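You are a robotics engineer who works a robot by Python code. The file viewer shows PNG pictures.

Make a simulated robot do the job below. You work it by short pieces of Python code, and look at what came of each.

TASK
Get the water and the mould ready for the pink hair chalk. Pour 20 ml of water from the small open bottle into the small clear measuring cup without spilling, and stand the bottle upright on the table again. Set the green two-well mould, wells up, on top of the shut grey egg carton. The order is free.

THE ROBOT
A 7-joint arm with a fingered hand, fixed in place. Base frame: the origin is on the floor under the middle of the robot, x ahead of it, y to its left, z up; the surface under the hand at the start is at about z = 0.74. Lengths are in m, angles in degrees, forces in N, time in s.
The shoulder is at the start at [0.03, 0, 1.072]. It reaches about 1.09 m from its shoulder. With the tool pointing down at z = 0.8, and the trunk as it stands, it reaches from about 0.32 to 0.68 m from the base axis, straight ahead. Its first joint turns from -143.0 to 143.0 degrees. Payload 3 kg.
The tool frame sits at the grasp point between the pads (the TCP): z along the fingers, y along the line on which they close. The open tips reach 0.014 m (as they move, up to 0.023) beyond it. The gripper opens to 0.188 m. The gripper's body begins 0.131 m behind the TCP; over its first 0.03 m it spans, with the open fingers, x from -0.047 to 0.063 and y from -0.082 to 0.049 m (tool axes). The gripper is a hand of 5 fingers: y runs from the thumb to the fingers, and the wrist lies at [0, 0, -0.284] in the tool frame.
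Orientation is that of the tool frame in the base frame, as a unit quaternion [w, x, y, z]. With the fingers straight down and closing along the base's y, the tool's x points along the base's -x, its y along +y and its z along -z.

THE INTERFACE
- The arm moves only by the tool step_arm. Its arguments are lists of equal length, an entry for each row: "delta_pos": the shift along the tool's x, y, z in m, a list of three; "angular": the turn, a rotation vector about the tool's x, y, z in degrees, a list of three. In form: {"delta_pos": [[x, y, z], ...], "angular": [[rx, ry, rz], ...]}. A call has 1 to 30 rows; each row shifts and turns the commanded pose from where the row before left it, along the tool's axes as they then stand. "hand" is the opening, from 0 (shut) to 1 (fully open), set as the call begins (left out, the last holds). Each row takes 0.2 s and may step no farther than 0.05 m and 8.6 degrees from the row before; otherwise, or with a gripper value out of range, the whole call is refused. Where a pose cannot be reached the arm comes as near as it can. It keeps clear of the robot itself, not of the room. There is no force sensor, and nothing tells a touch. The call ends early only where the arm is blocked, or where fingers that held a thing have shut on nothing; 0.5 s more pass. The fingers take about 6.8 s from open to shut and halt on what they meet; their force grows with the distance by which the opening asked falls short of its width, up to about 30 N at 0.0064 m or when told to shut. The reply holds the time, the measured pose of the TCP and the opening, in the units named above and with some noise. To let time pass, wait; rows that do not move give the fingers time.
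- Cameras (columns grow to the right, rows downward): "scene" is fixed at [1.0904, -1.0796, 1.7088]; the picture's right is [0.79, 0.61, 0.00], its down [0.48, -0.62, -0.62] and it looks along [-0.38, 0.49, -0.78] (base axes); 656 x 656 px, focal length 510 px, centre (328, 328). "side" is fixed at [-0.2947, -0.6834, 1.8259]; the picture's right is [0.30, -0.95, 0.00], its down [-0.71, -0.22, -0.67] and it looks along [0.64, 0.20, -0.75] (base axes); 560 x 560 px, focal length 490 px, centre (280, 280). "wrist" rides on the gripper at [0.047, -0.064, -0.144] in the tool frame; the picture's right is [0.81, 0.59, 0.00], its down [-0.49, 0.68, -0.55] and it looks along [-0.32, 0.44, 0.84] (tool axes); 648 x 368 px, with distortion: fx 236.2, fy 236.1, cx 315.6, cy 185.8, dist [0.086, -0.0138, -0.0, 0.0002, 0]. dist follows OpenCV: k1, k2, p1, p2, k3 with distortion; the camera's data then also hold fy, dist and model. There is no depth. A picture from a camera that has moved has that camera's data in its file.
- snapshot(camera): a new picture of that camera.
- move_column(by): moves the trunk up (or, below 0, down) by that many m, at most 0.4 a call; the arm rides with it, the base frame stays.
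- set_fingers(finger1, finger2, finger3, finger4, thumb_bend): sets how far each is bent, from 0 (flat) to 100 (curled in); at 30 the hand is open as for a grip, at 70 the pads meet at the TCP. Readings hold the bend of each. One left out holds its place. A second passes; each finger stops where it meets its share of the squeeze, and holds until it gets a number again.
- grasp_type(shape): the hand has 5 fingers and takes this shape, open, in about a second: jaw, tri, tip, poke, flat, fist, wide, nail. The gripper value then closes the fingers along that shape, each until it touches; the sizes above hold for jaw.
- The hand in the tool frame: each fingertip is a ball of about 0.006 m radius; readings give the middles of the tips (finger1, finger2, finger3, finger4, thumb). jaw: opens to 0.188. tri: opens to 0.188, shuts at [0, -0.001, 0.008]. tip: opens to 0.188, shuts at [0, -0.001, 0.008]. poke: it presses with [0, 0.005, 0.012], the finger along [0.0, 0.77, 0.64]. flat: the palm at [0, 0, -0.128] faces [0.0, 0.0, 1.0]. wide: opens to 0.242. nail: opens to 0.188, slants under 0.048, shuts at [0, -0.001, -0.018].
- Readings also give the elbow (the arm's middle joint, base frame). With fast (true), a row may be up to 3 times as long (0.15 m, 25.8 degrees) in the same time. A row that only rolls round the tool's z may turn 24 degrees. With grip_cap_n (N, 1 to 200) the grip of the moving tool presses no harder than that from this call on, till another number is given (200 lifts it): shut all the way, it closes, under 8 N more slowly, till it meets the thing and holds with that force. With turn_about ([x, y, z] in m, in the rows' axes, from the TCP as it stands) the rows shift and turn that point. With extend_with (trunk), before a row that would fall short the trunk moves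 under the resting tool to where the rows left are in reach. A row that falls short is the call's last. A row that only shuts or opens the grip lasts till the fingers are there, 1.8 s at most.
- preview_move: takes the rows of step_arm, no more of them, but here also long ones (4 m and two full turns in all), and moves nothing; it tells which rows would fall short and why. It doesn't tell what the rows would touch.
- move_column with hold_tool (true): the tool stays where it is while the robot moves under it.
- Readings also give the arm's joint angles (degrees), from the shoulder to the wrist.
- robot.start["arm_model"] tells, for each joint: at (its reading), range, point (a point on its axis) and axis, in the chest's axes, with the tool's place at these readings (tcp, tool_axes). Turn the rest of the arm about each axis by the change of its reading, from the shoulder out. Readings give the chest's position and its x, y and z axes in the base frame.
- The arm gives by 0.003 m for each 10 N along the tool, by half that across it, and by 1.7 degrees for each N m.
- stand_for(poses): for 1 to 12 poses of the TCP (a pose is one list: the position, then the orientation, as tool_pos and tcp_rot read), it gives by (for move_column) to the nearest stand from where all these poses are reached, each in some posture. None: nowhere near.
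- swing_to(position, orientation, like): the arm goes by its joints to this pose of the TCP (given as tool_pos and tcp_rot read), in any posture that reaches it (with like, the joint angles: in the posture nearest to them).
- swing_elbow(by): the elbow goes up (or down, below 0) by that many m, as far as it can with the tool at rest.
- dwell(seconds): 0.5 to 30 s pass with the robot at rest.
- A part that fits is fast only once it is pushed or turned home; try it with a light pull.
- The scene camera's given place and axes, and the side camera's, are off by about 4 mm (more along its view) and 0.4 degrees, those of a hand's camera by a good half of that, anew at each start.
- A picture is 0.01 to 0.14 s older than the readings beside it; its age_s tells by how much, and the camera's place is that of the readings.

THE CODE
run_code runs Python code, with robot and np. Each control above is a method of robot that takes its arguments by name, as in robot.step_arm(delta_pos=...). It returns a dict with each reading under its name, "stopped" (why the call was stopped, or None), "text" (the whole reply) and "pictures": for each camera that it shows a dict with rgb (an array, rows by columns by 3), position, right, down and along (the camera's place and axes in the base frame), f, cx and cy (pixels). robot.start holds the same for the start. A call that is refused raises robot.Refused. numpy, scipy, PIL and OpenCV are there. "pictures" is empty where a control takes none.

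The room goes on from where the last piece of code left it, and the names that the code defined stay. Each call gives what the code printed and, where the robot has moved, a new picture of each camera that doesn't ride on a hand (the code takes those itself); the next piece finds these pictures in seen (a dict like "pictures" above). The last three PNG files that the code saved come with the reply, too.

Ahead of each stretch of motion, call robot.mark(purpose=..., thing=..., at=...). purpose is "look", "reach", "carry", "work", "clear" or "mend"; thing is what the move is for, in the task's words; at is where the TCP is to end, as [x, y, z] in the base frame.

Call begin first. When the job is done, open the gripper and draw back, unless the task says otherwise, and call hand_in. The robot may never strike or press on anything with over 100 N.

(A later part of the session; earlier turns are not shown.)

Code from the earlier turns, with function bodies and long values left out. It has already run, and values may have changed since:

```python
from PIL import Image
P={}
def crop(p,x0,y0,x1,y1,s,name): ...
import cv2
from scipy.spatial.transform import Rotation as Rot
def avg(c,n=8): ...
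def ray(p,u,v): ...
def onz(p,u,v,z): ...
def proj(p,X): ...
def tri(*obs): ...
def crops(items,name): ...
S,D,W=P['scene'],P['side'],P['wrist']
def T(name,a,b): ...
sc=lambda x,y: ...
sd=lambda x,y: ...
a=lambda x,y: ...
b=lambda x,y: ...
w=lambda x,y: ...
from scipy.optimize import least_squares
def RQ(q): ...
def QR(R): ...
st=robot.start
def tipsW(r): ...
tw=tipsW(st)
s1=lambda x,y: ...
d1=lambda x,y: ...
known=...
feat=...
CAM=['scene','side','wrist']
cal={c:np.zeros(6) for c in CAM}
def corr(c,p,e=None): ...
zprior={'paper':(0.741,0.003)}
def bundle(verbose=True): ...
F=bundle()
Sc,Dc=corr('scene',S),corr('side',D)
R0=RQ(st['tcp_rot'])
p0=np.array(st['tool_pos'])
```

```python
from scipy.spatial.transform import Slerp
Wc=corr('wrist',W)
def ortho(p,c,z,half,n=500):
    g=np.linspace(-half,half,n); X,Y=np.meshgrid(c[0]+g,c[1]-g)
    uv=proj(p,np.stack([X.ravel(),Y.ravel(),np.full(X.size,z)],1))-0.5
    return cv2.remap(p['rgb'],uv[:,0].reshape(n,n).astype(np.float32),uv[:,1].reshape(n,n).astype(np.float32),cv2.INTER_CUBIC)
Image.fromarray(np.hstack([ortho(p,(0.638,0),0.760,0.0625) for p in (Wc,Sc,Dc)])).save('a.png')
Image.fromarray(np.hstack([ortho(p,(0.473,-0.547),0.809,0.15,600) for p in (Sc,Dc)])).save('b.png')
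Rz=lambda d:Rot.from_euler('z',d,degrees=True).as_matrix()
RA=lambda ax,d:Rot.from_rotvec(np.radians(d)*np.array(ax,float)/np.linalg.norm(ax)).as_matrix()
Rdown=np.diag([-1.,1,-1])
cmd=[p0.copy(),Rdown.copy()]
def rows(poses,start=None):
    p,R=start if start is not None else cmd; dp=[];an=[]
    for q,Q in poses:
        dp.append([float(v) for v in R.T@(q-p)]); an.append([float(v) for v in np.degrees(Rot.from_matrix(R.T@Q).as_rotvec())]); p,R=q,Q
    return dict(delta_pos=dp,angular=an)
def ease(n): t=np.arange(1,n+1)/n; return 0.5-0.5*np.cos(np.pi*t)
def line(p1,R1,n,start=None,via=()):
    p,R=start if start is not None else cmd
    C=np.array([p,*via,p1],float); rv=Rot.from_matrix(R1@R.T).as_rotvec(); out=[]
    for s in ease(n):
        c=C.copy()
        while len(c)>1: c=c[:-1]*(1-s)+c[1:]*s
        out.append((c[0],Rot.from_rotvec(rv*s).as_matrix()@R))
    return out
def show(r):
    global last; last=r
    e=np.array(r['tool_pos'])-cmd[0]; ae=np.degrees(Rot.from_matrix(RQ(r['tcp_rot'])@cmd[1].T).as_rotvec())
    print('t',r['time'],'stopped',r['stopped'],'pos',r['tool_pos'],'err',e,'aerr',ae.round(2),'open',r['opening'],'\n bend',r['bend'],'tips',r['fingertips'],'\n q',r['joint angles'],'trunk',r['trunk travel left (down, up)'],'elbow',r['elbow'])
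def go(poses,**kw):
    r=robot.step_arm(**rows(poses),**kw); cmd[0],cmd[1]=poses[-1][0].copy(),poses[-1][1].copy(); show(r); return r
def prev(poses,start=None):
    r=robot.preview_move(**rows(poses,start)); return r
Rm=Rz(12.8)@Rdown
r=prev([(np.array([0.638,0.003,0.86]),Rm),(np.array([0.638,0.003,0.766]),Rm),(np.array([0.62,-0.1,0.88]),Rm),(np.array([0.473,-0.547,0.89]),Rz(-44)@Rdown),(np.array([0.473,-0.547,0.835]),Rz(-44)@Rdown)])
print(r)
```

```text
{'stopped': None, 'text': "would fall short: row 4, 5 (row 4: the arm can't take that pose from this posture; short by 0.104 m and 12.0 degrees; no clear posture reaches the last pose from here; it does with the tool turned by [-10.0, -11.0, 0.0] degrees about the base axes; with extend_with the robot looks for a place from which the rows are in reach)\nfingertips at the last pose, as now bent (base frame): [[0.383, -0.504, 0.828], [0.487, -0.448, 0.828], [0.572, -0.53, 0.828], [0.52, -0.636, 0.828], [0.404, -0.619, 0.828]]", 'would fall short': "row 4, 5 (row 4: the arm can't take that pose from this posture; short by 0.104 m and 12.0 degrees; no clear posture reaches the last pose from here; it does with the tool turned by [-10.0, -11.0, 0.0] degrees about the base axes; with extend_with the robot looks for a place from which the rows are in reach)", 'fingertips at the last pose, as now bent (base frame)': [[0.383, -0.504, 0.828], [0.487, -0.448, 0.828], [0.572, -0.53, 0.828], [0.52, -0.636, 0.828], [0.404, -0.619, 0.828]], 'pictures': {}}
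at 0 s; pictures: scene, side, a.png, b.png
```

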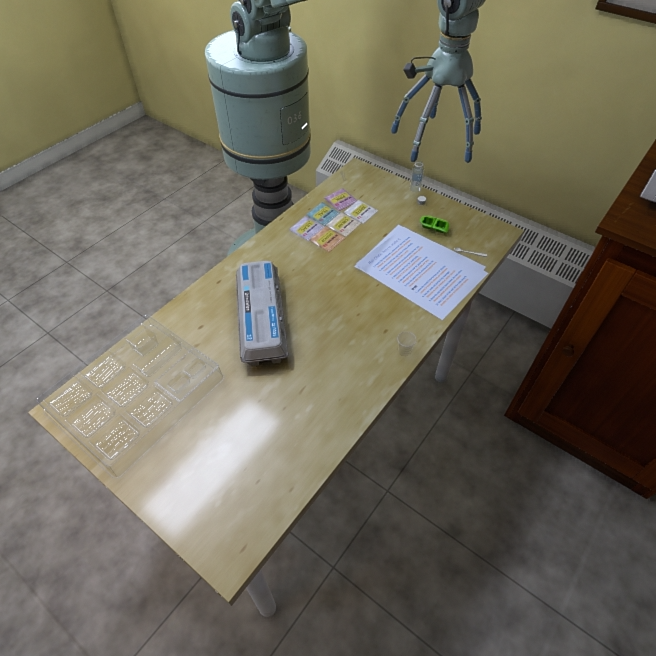

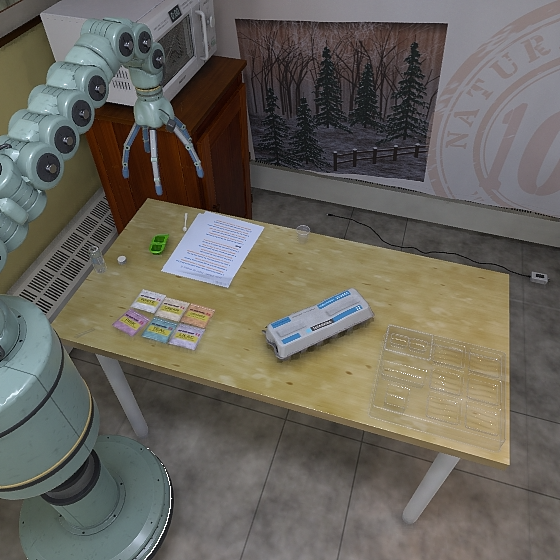

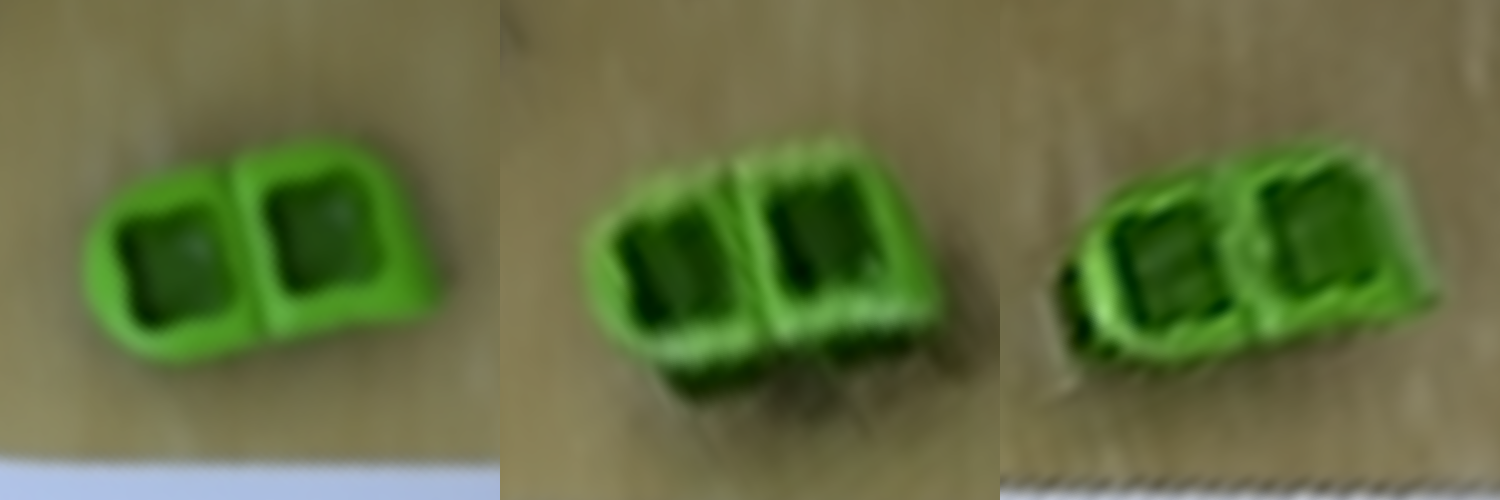

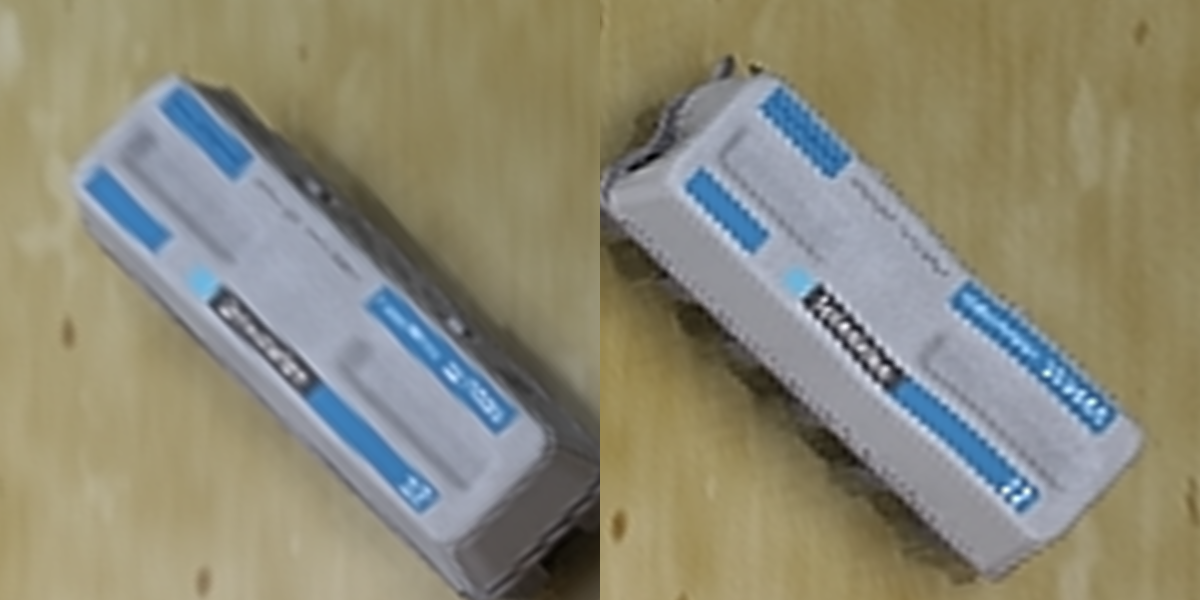

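```python
def sf(*poses):
    r=robot.stand_for(poses=[[*map(float,p),*QR(R)] for p,R in poses]); return r
def Rlean(yaw,lean): return Rz(yaw)@RA([0,1,0],-lean)@Rdown
print(Rlean(0,10)[:,2])
print(sf(([0.473,-0.547,0.835],Rlean(-44,20))))
for lean in (4,6,8,10,12,14,16):
    print(lean,[sf(([0.473,-0.547,z],Rlean(-48,lean)))['text'] for z in (0.835,0.88)])
```

```text
[ 0.1736  0.     -0.9848]
{'stopped': None, 'text': 'by: 0.0', 'by': 0.0, 'pictures': {}}
4 ['by: None', 'by: None']
6 ['by: None', 'by: None']
8 ['by: None', 'by: None']
10 ['by: 0.0', 'by: 0.0']
12 ['by: 0.0', 'by: 0.0']
14 ['by: 0.0', 'by: 0.0']
16 ['by: 0.0', 'by: 0.0']
at 0 s; pictures: scene, side
```

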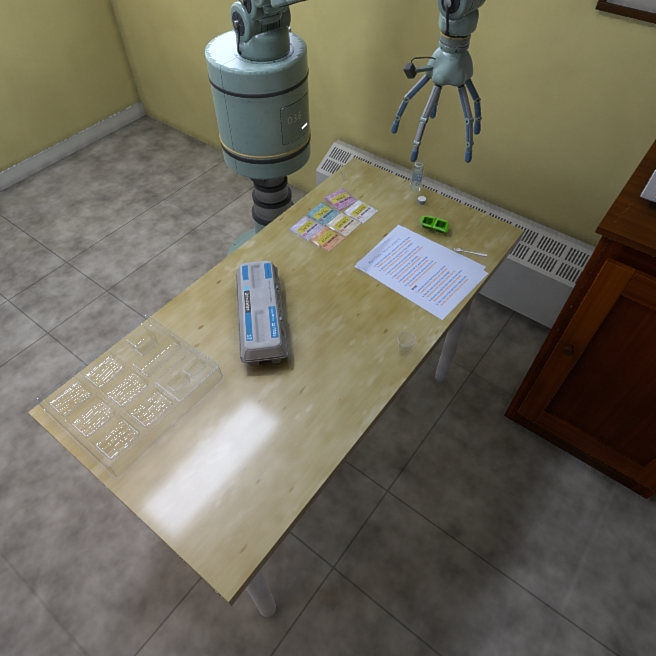

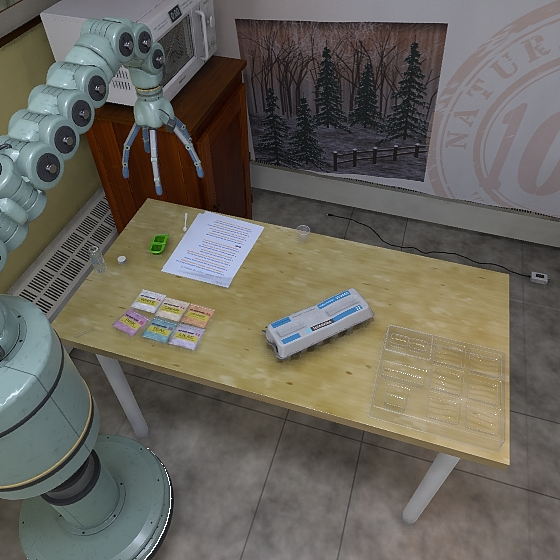

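```python
def Rside(psi,beta,phi):
    z=Rz(psi)@np.array([np.cos(np.radians(beta)),0,-np.sin(np.radians(beta))])
    t=Rz(psi)@np.array([np.sin(np.radians(beta)),0,np.cos(np.radians(beta))])
    return np.stack([t,np.cross(z,t),z],1)@Rz(-phi)
import time
t0=time.time()
for rad in (0.88,0.90,0.92,0.94):
    p=np.array([0.03,0,0.82])+rad*Rz(-28.5)[:,0]
    print(rad,[(be,sf((p,Rside(-28.5,be,0)))['by']) for be in (0,10,20,30,40,50)])
print(time.time()-t0)
for be in (10,20,30,40):
    print(be,[(ps,sf(([0.502,0.122,0.785],Rside(ps,be,270)))['by']) for ps in (-30,0,15,30,45,60,75,90)])
```

```text
0.88 [(0, -0.1), (10, -0.1), (20, -0.1), (30, 0.0), (40, -0.1), (50, None)]
0.9 [(0, None), (10, -0.1), (20, -0.1), (30, -0.1), (40, None), (50, None)]
0.92 [(0, None), (10, -0.1), (20, -0.1), (30, None), (40, None), (50, None)]
0.94 [(0, None), (10, None), (20, None), (30, None), (40, None), (50, None)]
2.625221014022827
10 [(-30, 0.0), (0, 0.0), (15, -0.1), (30, 0.0), (45, 0.0), (60, 0.0), (75, 0.0), (90, -0.1)]
20 [(-30, 0.0), (0, 0.0), (15, 0.0), (30, 0.0), (45, 0.0), (60, 0.0), (75, 0.0), (90, 0.0)]
30 [(-30, 0.0), (0, 0.0), (15, 0.0), (30, 0.0), (45, 0.0), (60, 0.0), (75, 0.0), (90, 0.0)]
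40 [(-30, 0.0), (0, 0.0), (15, 0.0), (30, 0.0), (45, 0.0), (60, 0.0), (75, 0.0), (90, 0.0)]
at 0 s; pictures: scene, side
```

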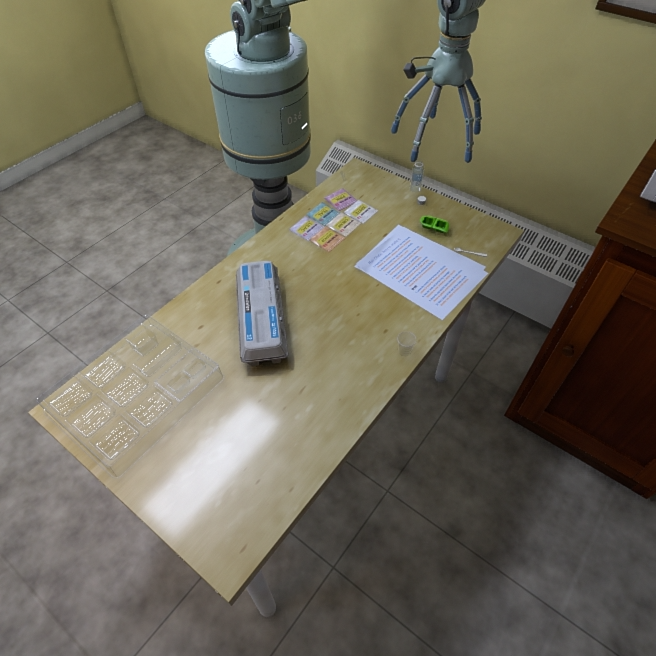

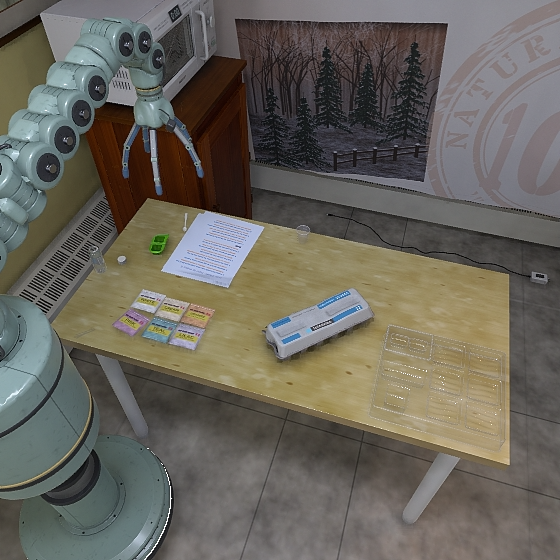

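```python
Rm=Rlean(12.8,12); Rc=Rlean(-45,12)
pm=np.array([0.638,0.003,0.7535])-0.016*Rm[:,2]
pre=pm+np.array([0,0,0.055])
path=line(pre,Rm,16)
print(prev(path+[(pm,Rm),(pm+[0,0,0.1],Rm),(np.array([0.58,-0.28,0.88]),Rlean(-20,12)),(np.array([0.471,-0.544,0.88]),Rc),(np.array([0.471,-0.544,0.838]),Rc)])['text'])
robot.mark(purpose='reach',thing='green two-well mould',at=[float(v) for v in pm])
r=robot.grasp_type(shape='tri'); show(r)
r=go(path,hand=0.45)
```

```text
every row is in reach
fingertips at the last pose, as now bent (base frame): [[0.385, -0.502, 0.811], [0.489, -0.447, 0.818], [0.571, -0.529, 0.843], [0.516, -0.633, 0.851], [0.402, -0.616, 0.831]]
t 0.9 stopped None pos [0.636, -0.0808, 1.0665] err [0.     0.0001 0.    ] aerr [0. 0. 0.] open 0.1881 
 bend [1.0, 30.0, 30.0, 1.0, 30.0] tips [[0.1345, -0.0432, -0.0139], [0.0584, 0.081, 0.0082], [-0.0595, 0.0808, 0.0074], [-0.1344, -0.0442, -0.0138], [-0.0007, -0.1003, 0.008]] 
 q [14.9, 23.1, -4.6, 0.4, 3.4, 36.3, -95.2] trunk [-0.18, 0.31] elbow [0.4314, -0.0621, 1.3796]
t 4.4 stopped None pos [0.6346, 0.0025, 0.8247] err [-0.0002  0.0002  0.0005] aerr [-0.08  0.21 -0.22] open 0.0845 
 bend [0.0, 52.0, 52.0, 0.0, 52.0] tips [[0.1372, -0.0456, -0.0174], [0.0282, 0.0387, 0.0082], [-0.0279, 0.0388, 0.0079], [-0.1376, -0.0447, -0.0177], [-0.0003, -0.0491, 0.0091]] 
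 q [9.9, 22.5, -7.2, 16.5, 12.8, 11.6, -108.5] trunk [-0.18, 0.31] elbow [0.4376, -0.011, 1.2899]
at 4 s; pictures: scene, side
```

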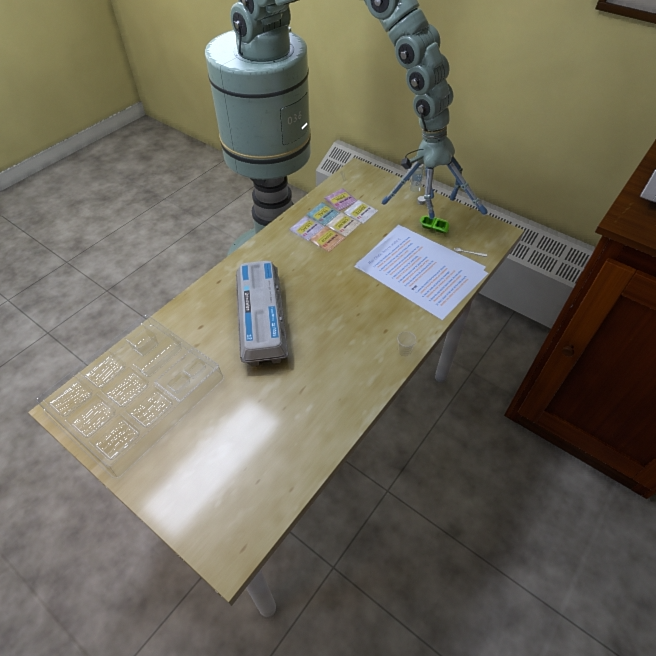

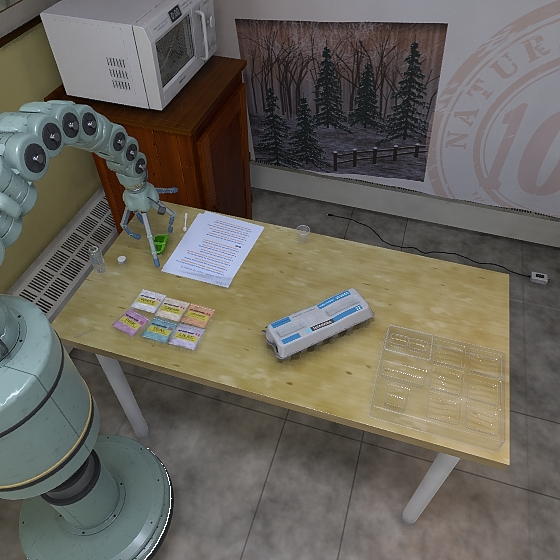

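```python
def avg(c,n=8):
    acc=0;ps=[]
    for i in range(n):
        p=robot.snapshot(camera=c)['pictures'][c]; acc=acc+p['rgb'].astype(float); ps.append(p)
    p=dict(p); p['rgb']=np.clip(acc/n+.5,0,255).astype(np.uint8); p['f32']=(acc/n).astype(np.float32)
    for k in ('position','right','down','along'): p[k]=np.mean([q[k] for q in ps],0)
    return p
W1,S1,D1=avg('wrist'),avg('scene'),avg('side'); r1=last
crops([(W1,(0,0,648,368),2)],'a.png')
crops([(S1,(370,120,500,250),6),(D1,(100,160,200,280),6)],'b.png')
print(proj(corr('wrist',W1),[F['w1'],F['w2'],F['tipm'],F['cap'],F['mouth'],F['paper']]))
crops([(W1,(240,100,390,230),8)],'c.png')
```

```text
[[340.5631 111.7613]
 [306.4199 133.6744]
 [270.7195 125.3505]
 [441.774  164.0596]
 [556.0026 256.1656]
 [416.541    3.5376]]
at 4 s; pictures: a.png, b.png, c.png
```

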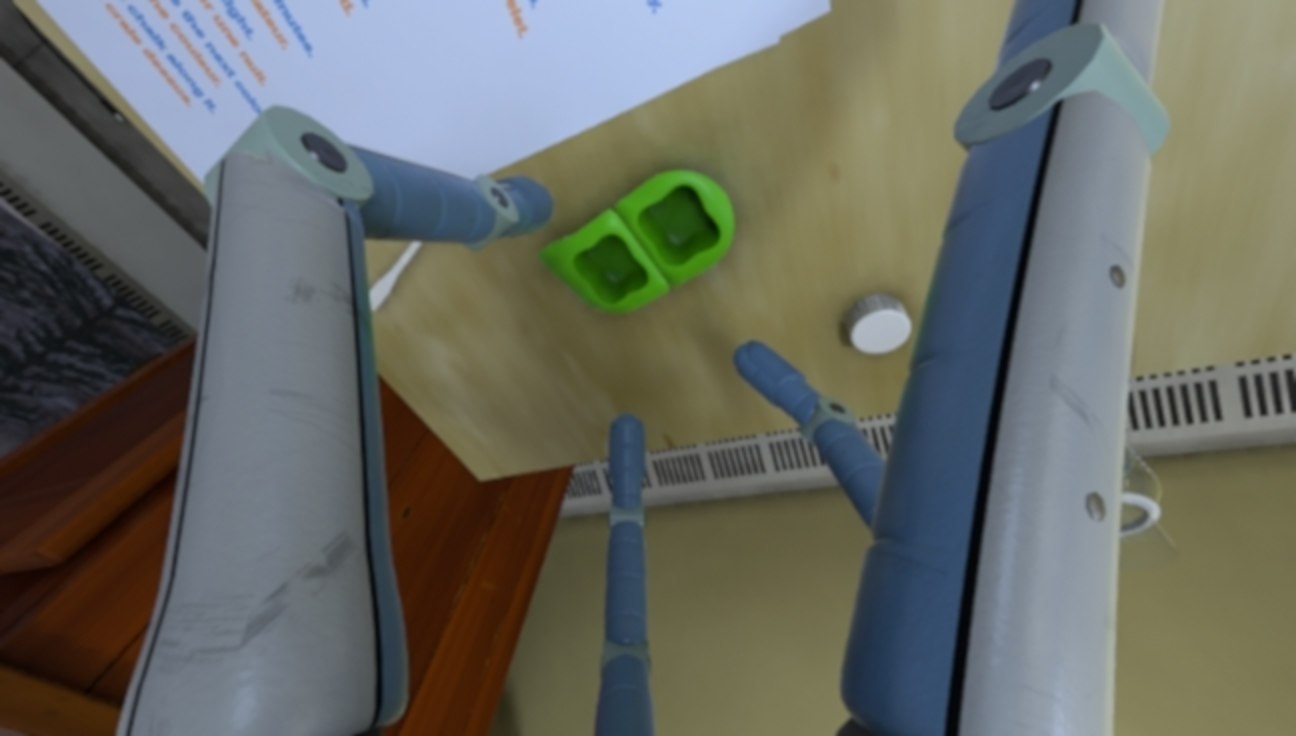

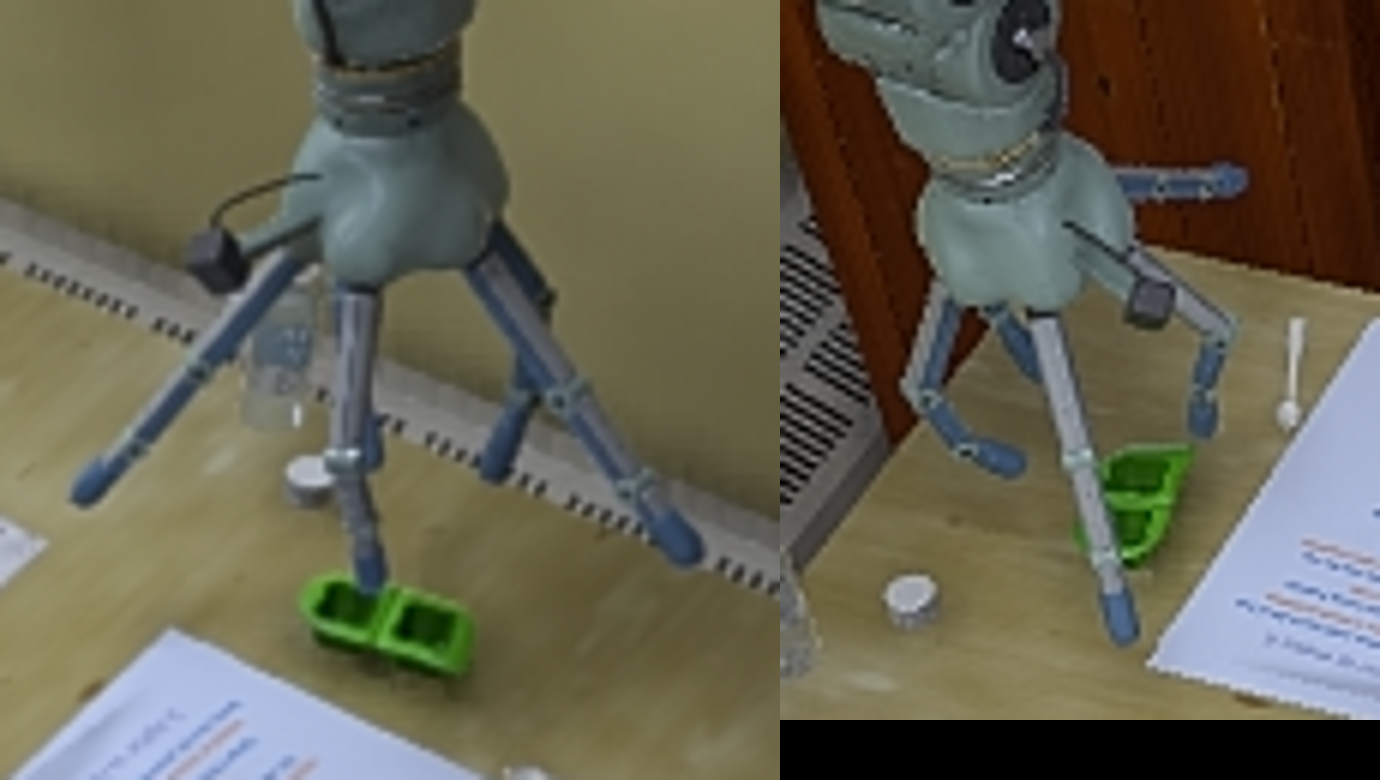

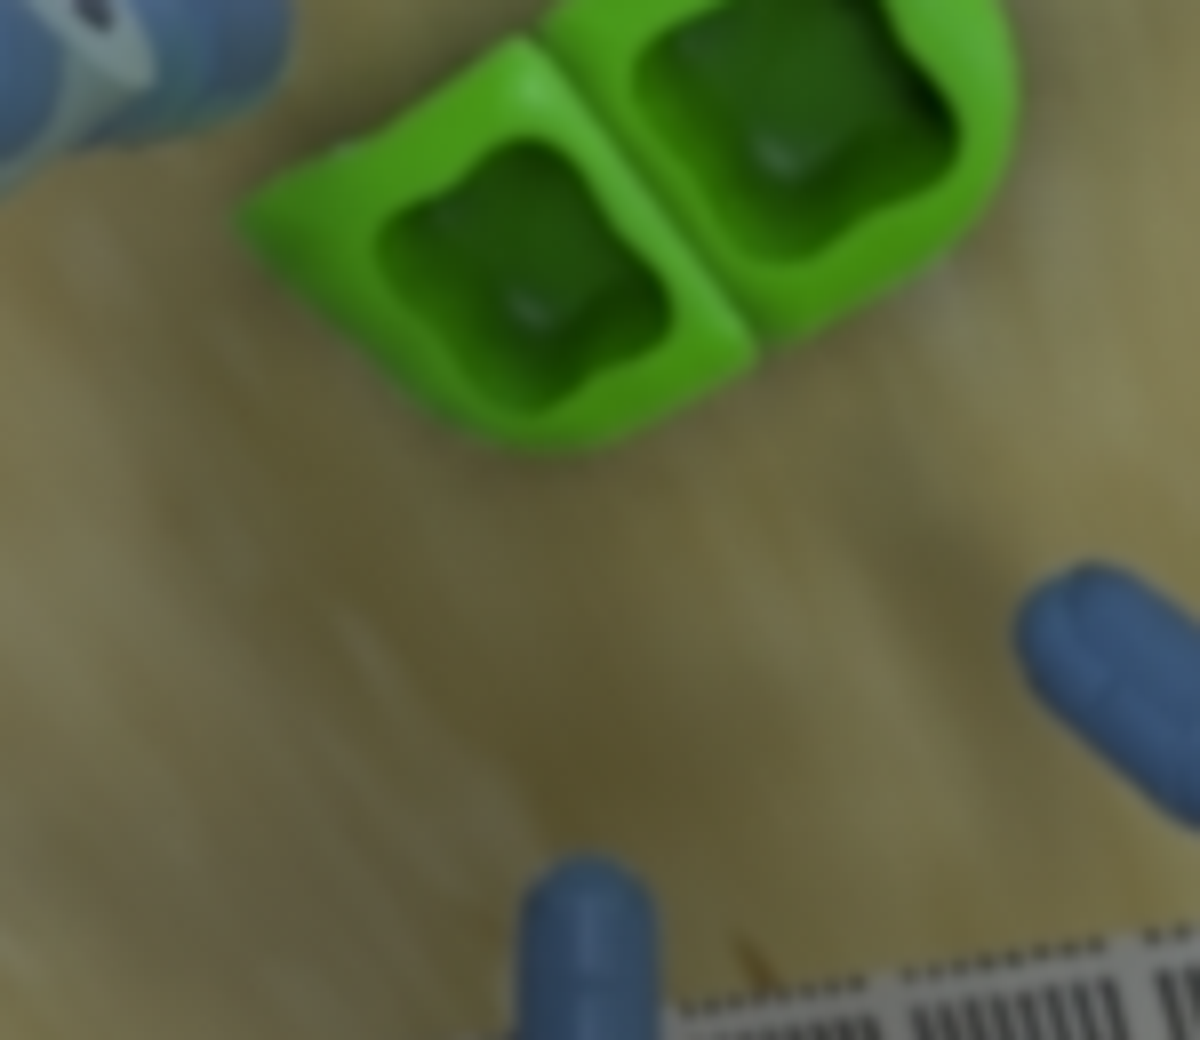

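```python
tw1=tipsW(r1)
h=lambda x,y:(x/2,y/2); c8=lambda x,y:(240+x/8,100+y/8)
s2=lambda x,y:(370+x/6,120+y/6); d2=lambda x,y:(100+(x-780)/6,160+y/6)
known+=[('wrist',W1,c8(587,920),tw1[2]),('wrist',W1,c8(1083,630),tw1[1]),('wrist',W1,h(531,200),tw1[4]),
 ('scene',S1,s2(86,492),tw1[0]),('scene',S1,s2(688,552),tw1[3]),('scene',S1,s2(494,470),tw1[2]),('scene',S1,s2(371,578),tw1[4]),
 ('side',D1,d2(1125,630),tw1[0]),('side',D1,d2(1014,463),tw1[1]),('side',D1,d2(1234,180),tw1[3]),('side',D1,d2(1203,425),tw1[4])]
feat['cap'].append(('wrist',W1,h(880,331))); feat['paper'].append(('wrist',W1,h(832,9)))
feat['w1'].append(('wrist',W1,h(679,222))); feat['w2'].append(('wrist',W1,c8(525,272))); feat['tipm'].append(('wrist',W1,c8(233,215)))
feat['corner']=[('wrist',W1,h(481,481)),('wrist',W,w(422,921))]
feat['knot']=[('wrist',W1,c8(757,965)),('wrist',W,w(752,707)),('side',D,b(400,235)),('scene',S,a(725,468))]
feat['knot2']=[('wrist',W1,h(836,173)),('wrist',W,w(876,197))]
feat['g1']=[('wrist',W1,c8(532,32)),('wrist',W,w(603,316))]
feat['g2']=[('wrist',W1,c8(762,350)),('wrist',W,w(706,405))]
zprior={}
F=bundle()
for c,p,uv,X in known: print(c,(proj(corr(c,p),X)[0]-uv).round(2))
Sc,Dc=corr('scene',S),corr('side',D)
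R_=RQ(r1['tcp_rot']);p_=np.array(r1['tool_pos'])
for n,ps,pd in [('th j2',s2(345,459),d2(1220,330)),('f1 j2',s2(198,368),d2(1078,461))]:
    X,e=tri((Sc,*ps),(Dc,*pd)); t=R_.T@(X-p_); print(n,t,np.hypot(*t[:2]),e)
def inplane(p,uv,ang,R_,p_,off=0):
    o,d=ray(p,*uv); o=R_.T@(o-p_); d=R_.T@d; n=np.array([-np.sin(np.radians(ang)),np.cos(np.radians(ang)),0]); X=o+d*(off-o@n)/(d@n); return X@[n[1],-n[0],0],X[2]
W1c=corr('wrist',W1)
print('thumb j2',inplane(W1c,h(324,152),270,R_,p_,0.008),'j3',inplane(W1c,h(500,197),270,R_,p_,0.007),'f2 j3',inplane(W1c,h(836,408),54,R_,p_,-0.007))
crops([(S,(414,210,456,240),18),(D,(143,230,173,260),18)],'a.png')
```

```text
rms 0.6717890969403566 max 3.975168825471851
scene [-0.0013 -0.0001  0.0032] [-0.1538 -0.1091 -0.0416]
side [0.0003 0.0014 0.0054] [-0.1942  0.0449 -0.001 ]
wrist [0.0024 0.0011 0.0019] [-0.3186 -0.0546  0.0188]
cap [0.5511 0.08   0.7532]
paper [ 0.5513 -0.0474  0.7392]
spoon [ 0.8127 -0.0115  0.7428]
w1 [ 0.6196 -0.004   0.7591]
w2 [0.6564 0.005  0.7598]
tipm [ 0.6866 -0.0128  0.7584]
cuprim [ 0.8038 -0.418   0.7851]
mouth [0.5024 0.1221 0.8278]
cyan [ 0.4238 -0.5368  0.8062]
c1 [ 0.3638 -0.4887  0.8082]
c2 [ 0.4138 -0.4381  0.8071]
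c3 [ 0.5345 -0.6538  0.8078]
c4 [ 0.5841 -0.6049  0.8089]
corner [0.8516 0.1523 0.7392]
knot [0.6823 0.1433 0.7401]
knot2 [ 0.5592 -0.0038  0.7659]
g1 [ 0.6422 -0.0212  0.7635]
g2 [0.6306 0.0179 0.7705]
scene [ 0.31 -0.19]
scene [-0.22 -0.01]
scene [-0.29  0.38]
scene [-0.16 -0.12]
scene [ 0.13 -0.06]
side [0.   0.04]
side [0.28 0.04]
side [ 0.32 -0.04]
side [-0.19  0.07]
wrist [-0.58  1.05]
wrist [-1.38 -0.4 ]
wrist [ 0.91 -2.1 ]
wrist [-0.54 -0.22]
wrist [0.78 3.18]
scene [-0.25  0.35]
scene [0.09 0.16]
scene [-0.64 -0.06]
scene [ 0.44 -0.09]
side [-0.1   0.27]
side [ 0.08 -0.17]
side [-0.47 -0.31]
side [-0.56  0.19]
th j2 [-0.0001 -0.0767 -0.0715] 0.07670030473389906 [0.0005, 0.0005]
f1 j2 [ 0.0831 -0.0271 -0.0772] 0.08740123722673322 [0.0004, 0.0004]
thumb j2 (np.float64(0.07682601918250216), np.float64(-0.0730942281911462)) j3 (np.float64(0.058259273554950884), np.float64(-0.029016613106372824)) f2 j3 (np.float64(0.06651586144522445), np.float64(-0.023668835574787786))
at 4 s; pictures: a.png
```

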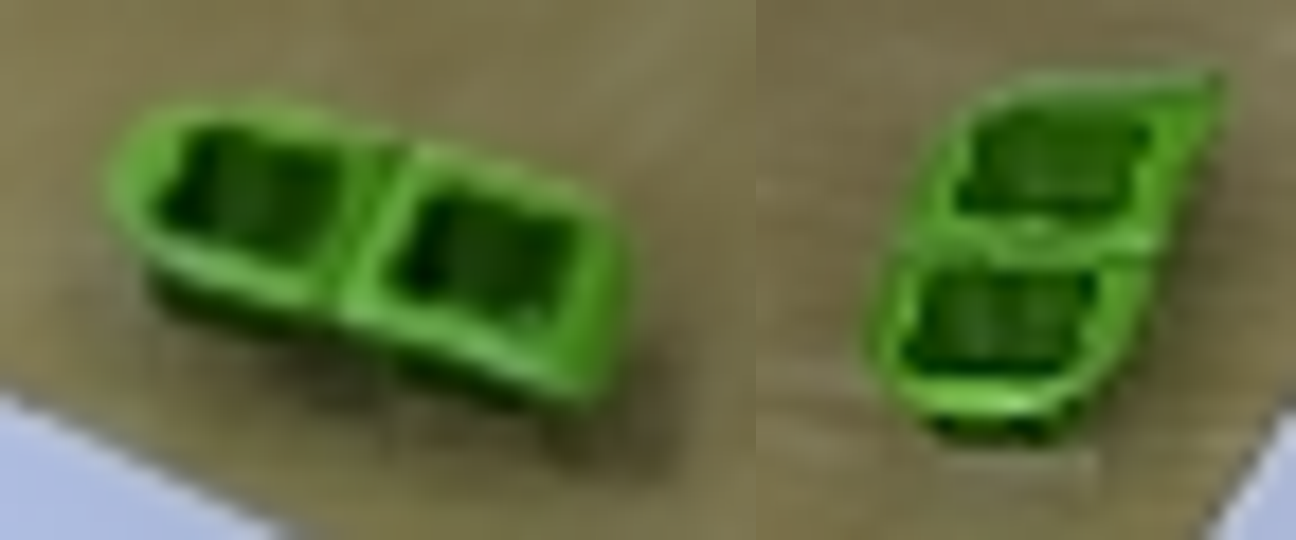

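```python
for n in ('knot2','g1','g2'): feat.pop(n)
Rm=Rlean(12.8,9.5); Rc=Rlean(-45,11)
mc=np.array([0.638,0.0005,0.7525])
pm=mc+0.0025*Rm[:,1]-0.008*Rm[:,2]
print(pm)
robot.mark(purpose='reach',thing='green two-well mould',at=[float(v) for v in pm])
r=go(line(pm,Rm,7),hand=0.39)
Wg=avg('wrist',3)
r=go([(pm,Rm)],hand=0.0,grip_cap_n=8)
W2=avg('wrist',3)
crops([(Wg,(0,0,648,368),2)],'a.png'); crops([(W2,(0,0,648,368),2)],'b.png')
crops([(avg('scene',3),(395,180,475,260),9),(avg('side',3),(120,200,200,280),9)],'c.png')
```

```text
[0.6362 0.0026 0.7604]
t 6.1 stopped None pos [0.6388, 0.0022, 0.7609] err [ 0.0026 -0.0004  0.0005] aerr [-0.19  0.24  0.21] open 0.0724 
 bend [0.0, 55.0, 55.0, 0.0, 55.0] tips [[0.137, -0.0436, -0.0173], [0.0254, 0.0347, 0.0075], [-0.025, 0.0338, 0.0082], [-0.137, -0.0434, -0.0161], [0.0005, -0.0422, 0.008]] 
 q [11.1, 26.5, -7.9, 13.5, 6.9, 12.4, -103.6] trunk [-0.18, 0.31] elbow [0.4517, -0.0171, 1.2283]
t 8.7 stopped None pos [0.6372, 0.0021, 0.7608] err [ 0.001  -0.0005  0.0004] aerr [-0.19  0.24  0.21] open 0.0379 
 bend [11.0, 64.0, 63.0, 14.0, 61.0] tips [[0.1214, -0.0389, -0.0034], [0.0113, 0.0163, 0.0065], [-0.014, 0.0195, 0.0067], [-0.1177, -0.0388, -0.0018], [0.0006, -0.0261, 0.006]] 
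 q [11.1, 26.5, -7.9, 13.5, 6.8, 12.4, -103.5] trunk [-0.18, 0.31] elbow [0.4533, -0.0137, 1.2293]
at 9 s; pictures: scene, side, a.png, b.png, c.png
```

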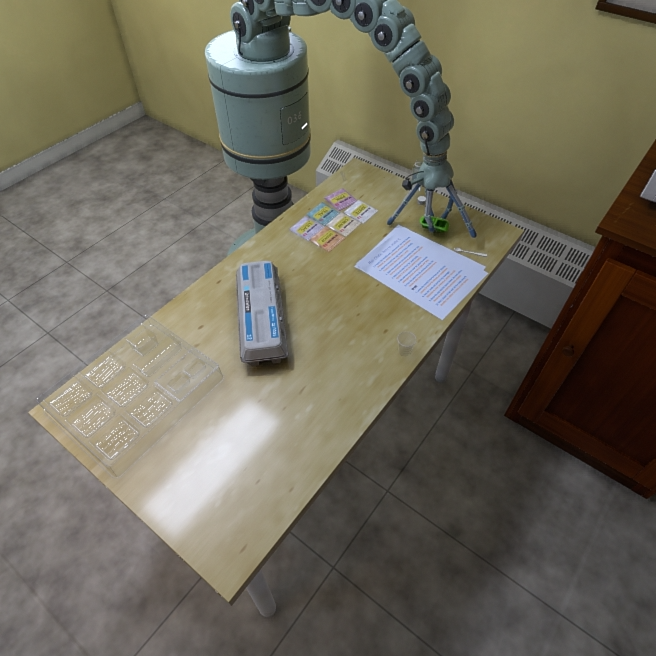

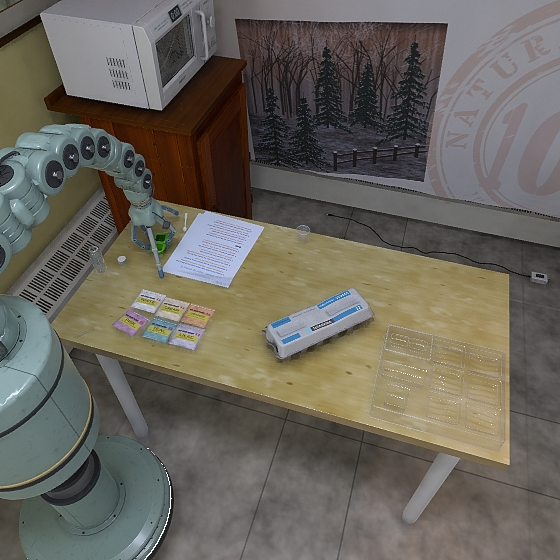

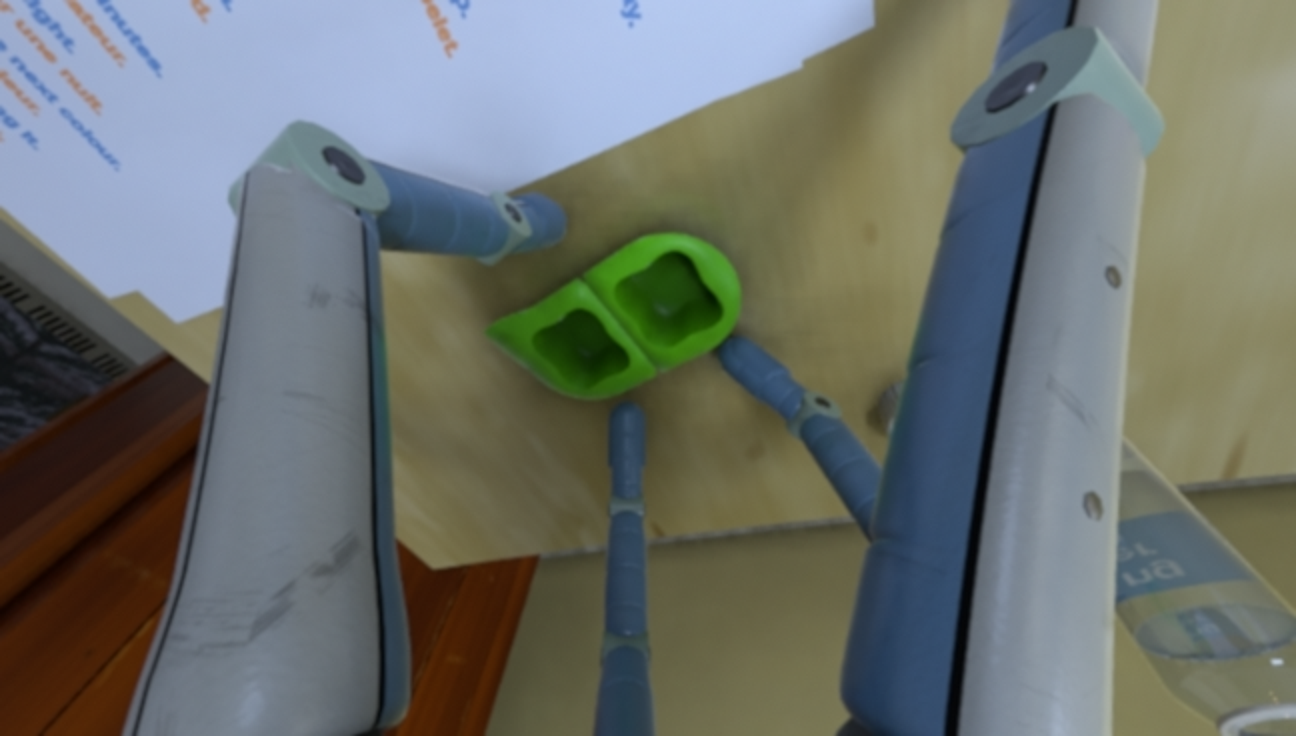

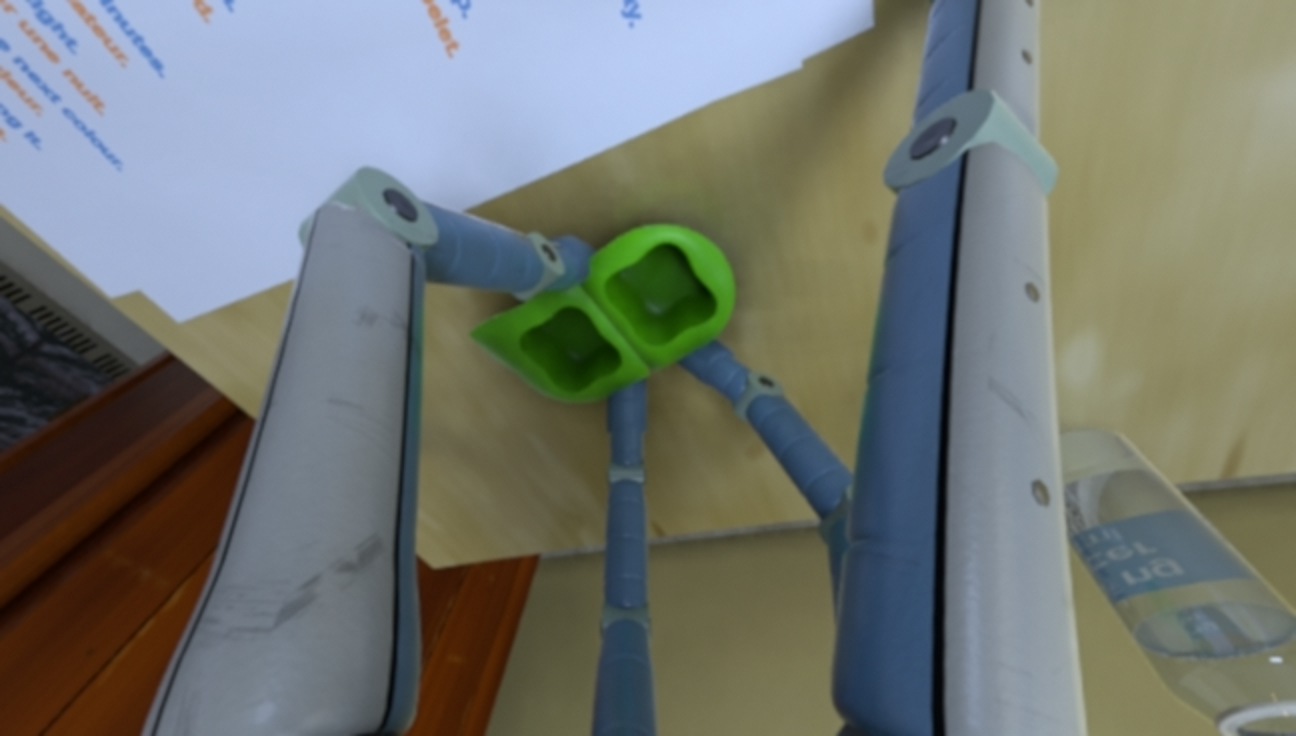

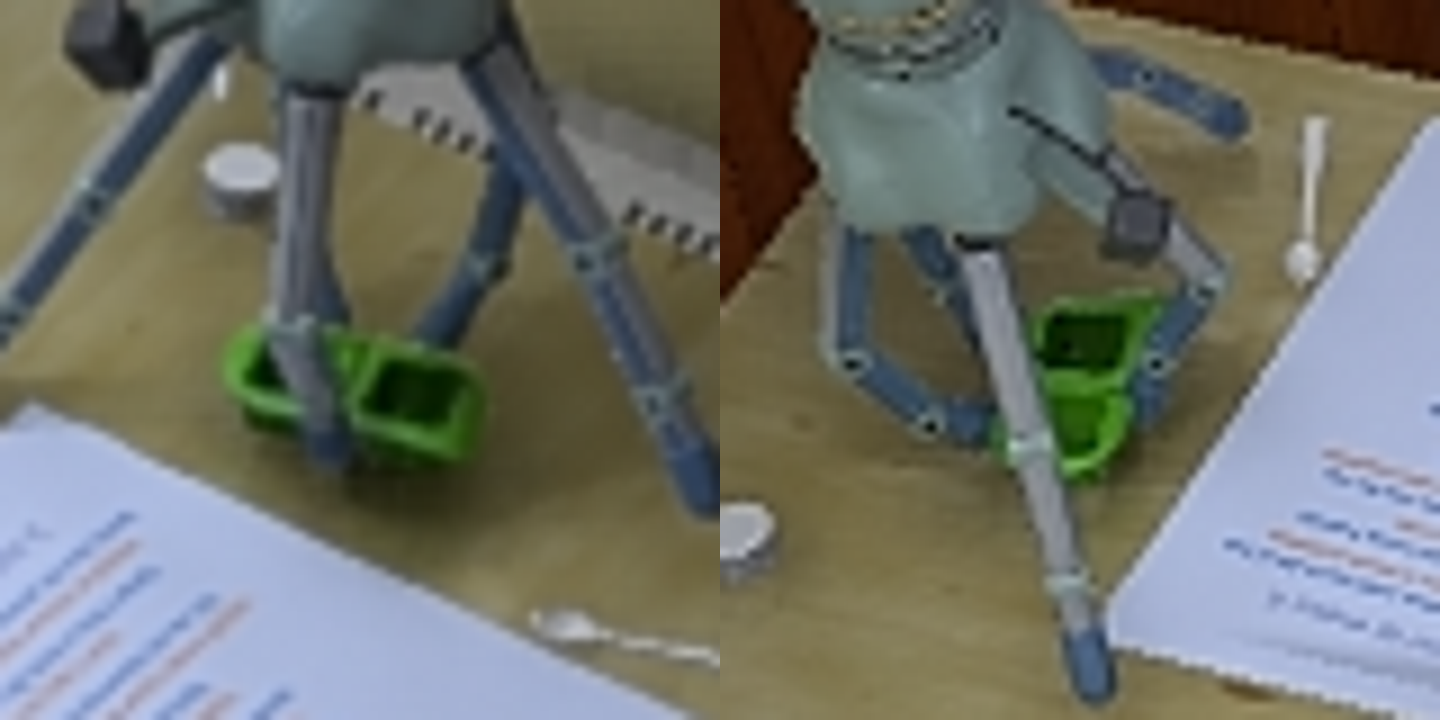

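```python
W2=avg('wrist',12); r2=last; S2=avg('scene',6); D2=avg('side',6)
crops([(W2,(515,200,648,368),7)],'a.png')
crops([(Wg,(230,100,380,210),5),(W2,(230,100,380,210),5)],'b.png')
crops([(S,(414,205,456,240),18),(S2,(414,205,456,240),18)],'c.png')
print(W2['position'],Wg['position'])
```

```text
[ 0.5839 -0.076   0.8937] [ 0.5841 -0.0763  0.8945]
at 9 s; pictures: a.png, b.png, c.png
```

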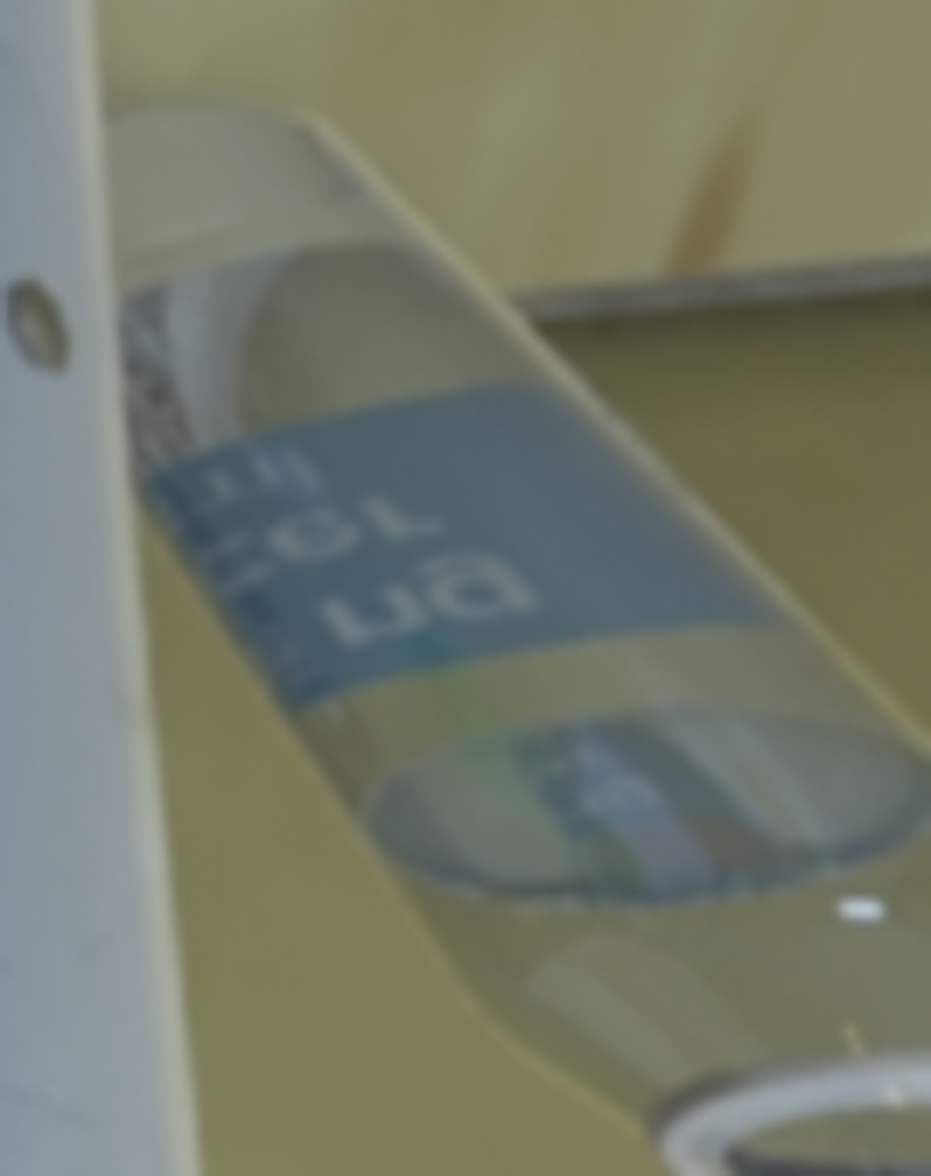

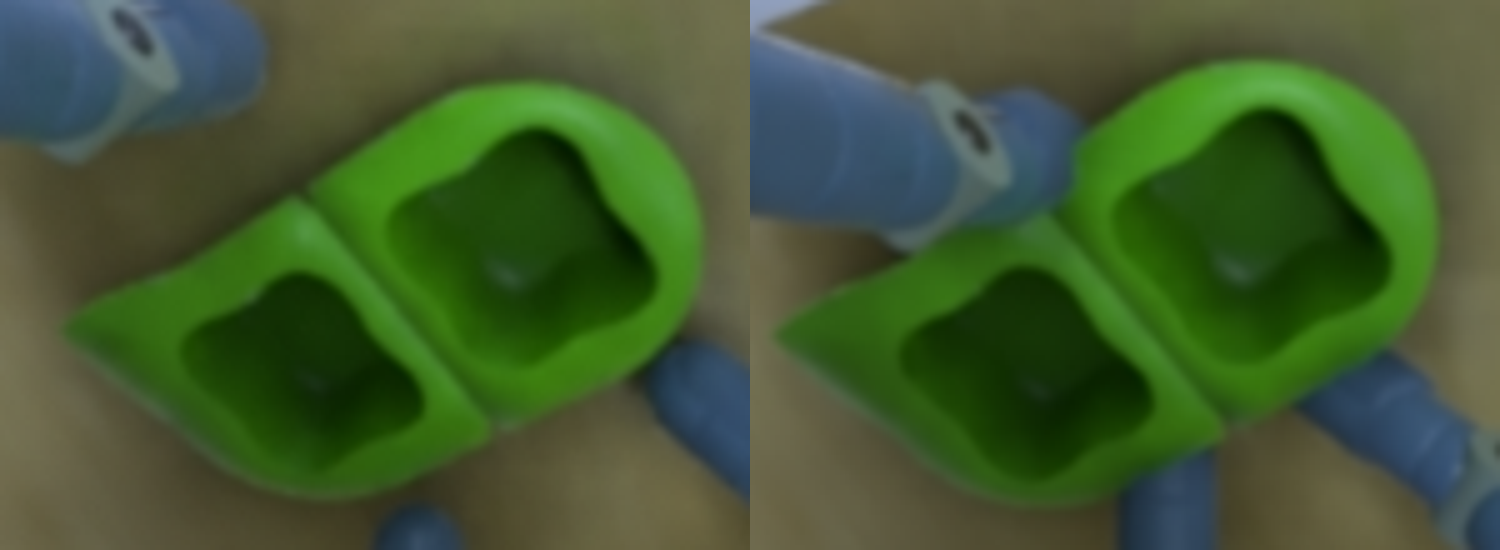

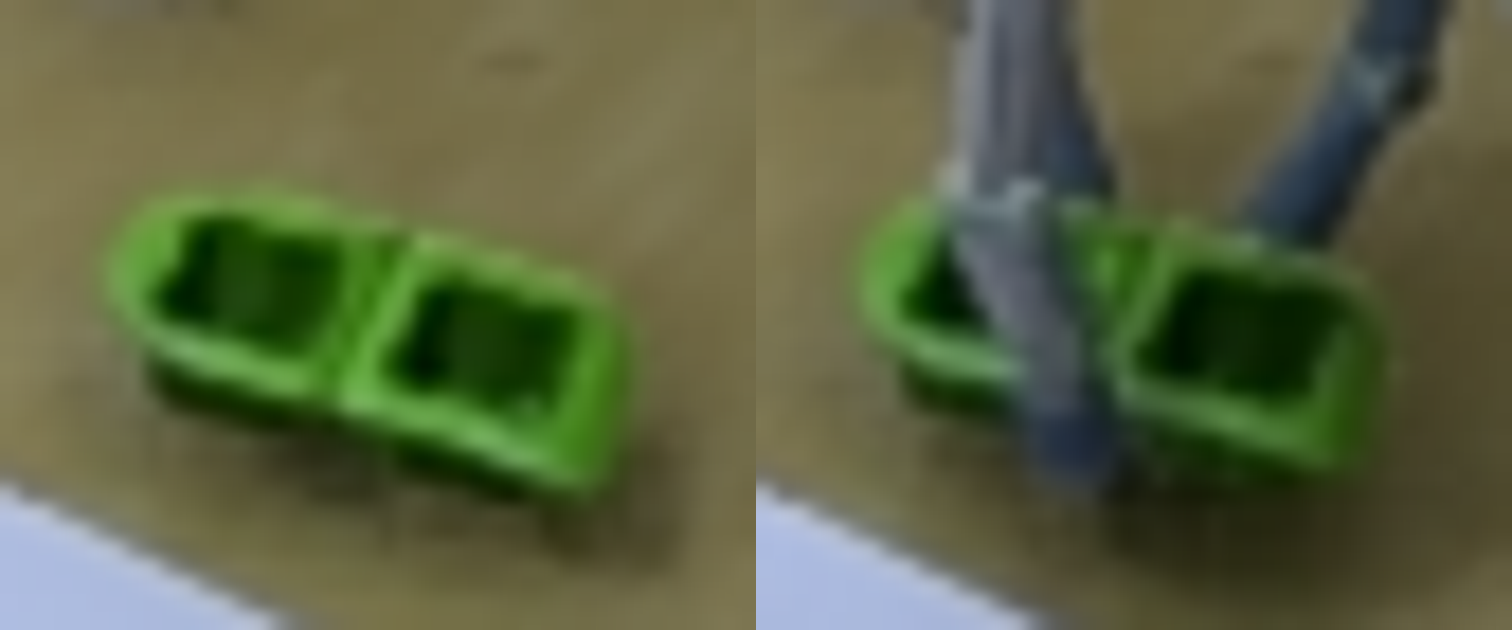

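```python
Rc=Rlean(-32,11)
off=Rm.T@(mc-pm)
mt=np.array([0.4695,-0.542,0.8075+0.013])
pc=mt-Rc@off
print(pc)
above=pc+[0,0,0.025]
path=line(above,Rc,22,via=[pm+[0,0,0.13],np.array([0.60,-0.12,0.93]),np.array([0.52,-0.42,0.91]),above+[-0.003,0.003,0.04]])
t=prev(path+[(pc,Rc)])['text']; print(t)
print(max(np.linalg.norm(d) for d in rows(path)['delta_pos']))
```

```text
[ 0.4695 -0.5391  0.8284]
every row is in reach
fingertips at the last pose, as now bent (base frame): [[0.348, -0.509, 0.81], [0.47, -0.521, 0.82], [0.492, -0.531, 0.826], [0.547, -0.633, 0.854], [0.457, -0.562, 0.822]]
0.06361095489027115
at 9 s; pictures: scene, side
```

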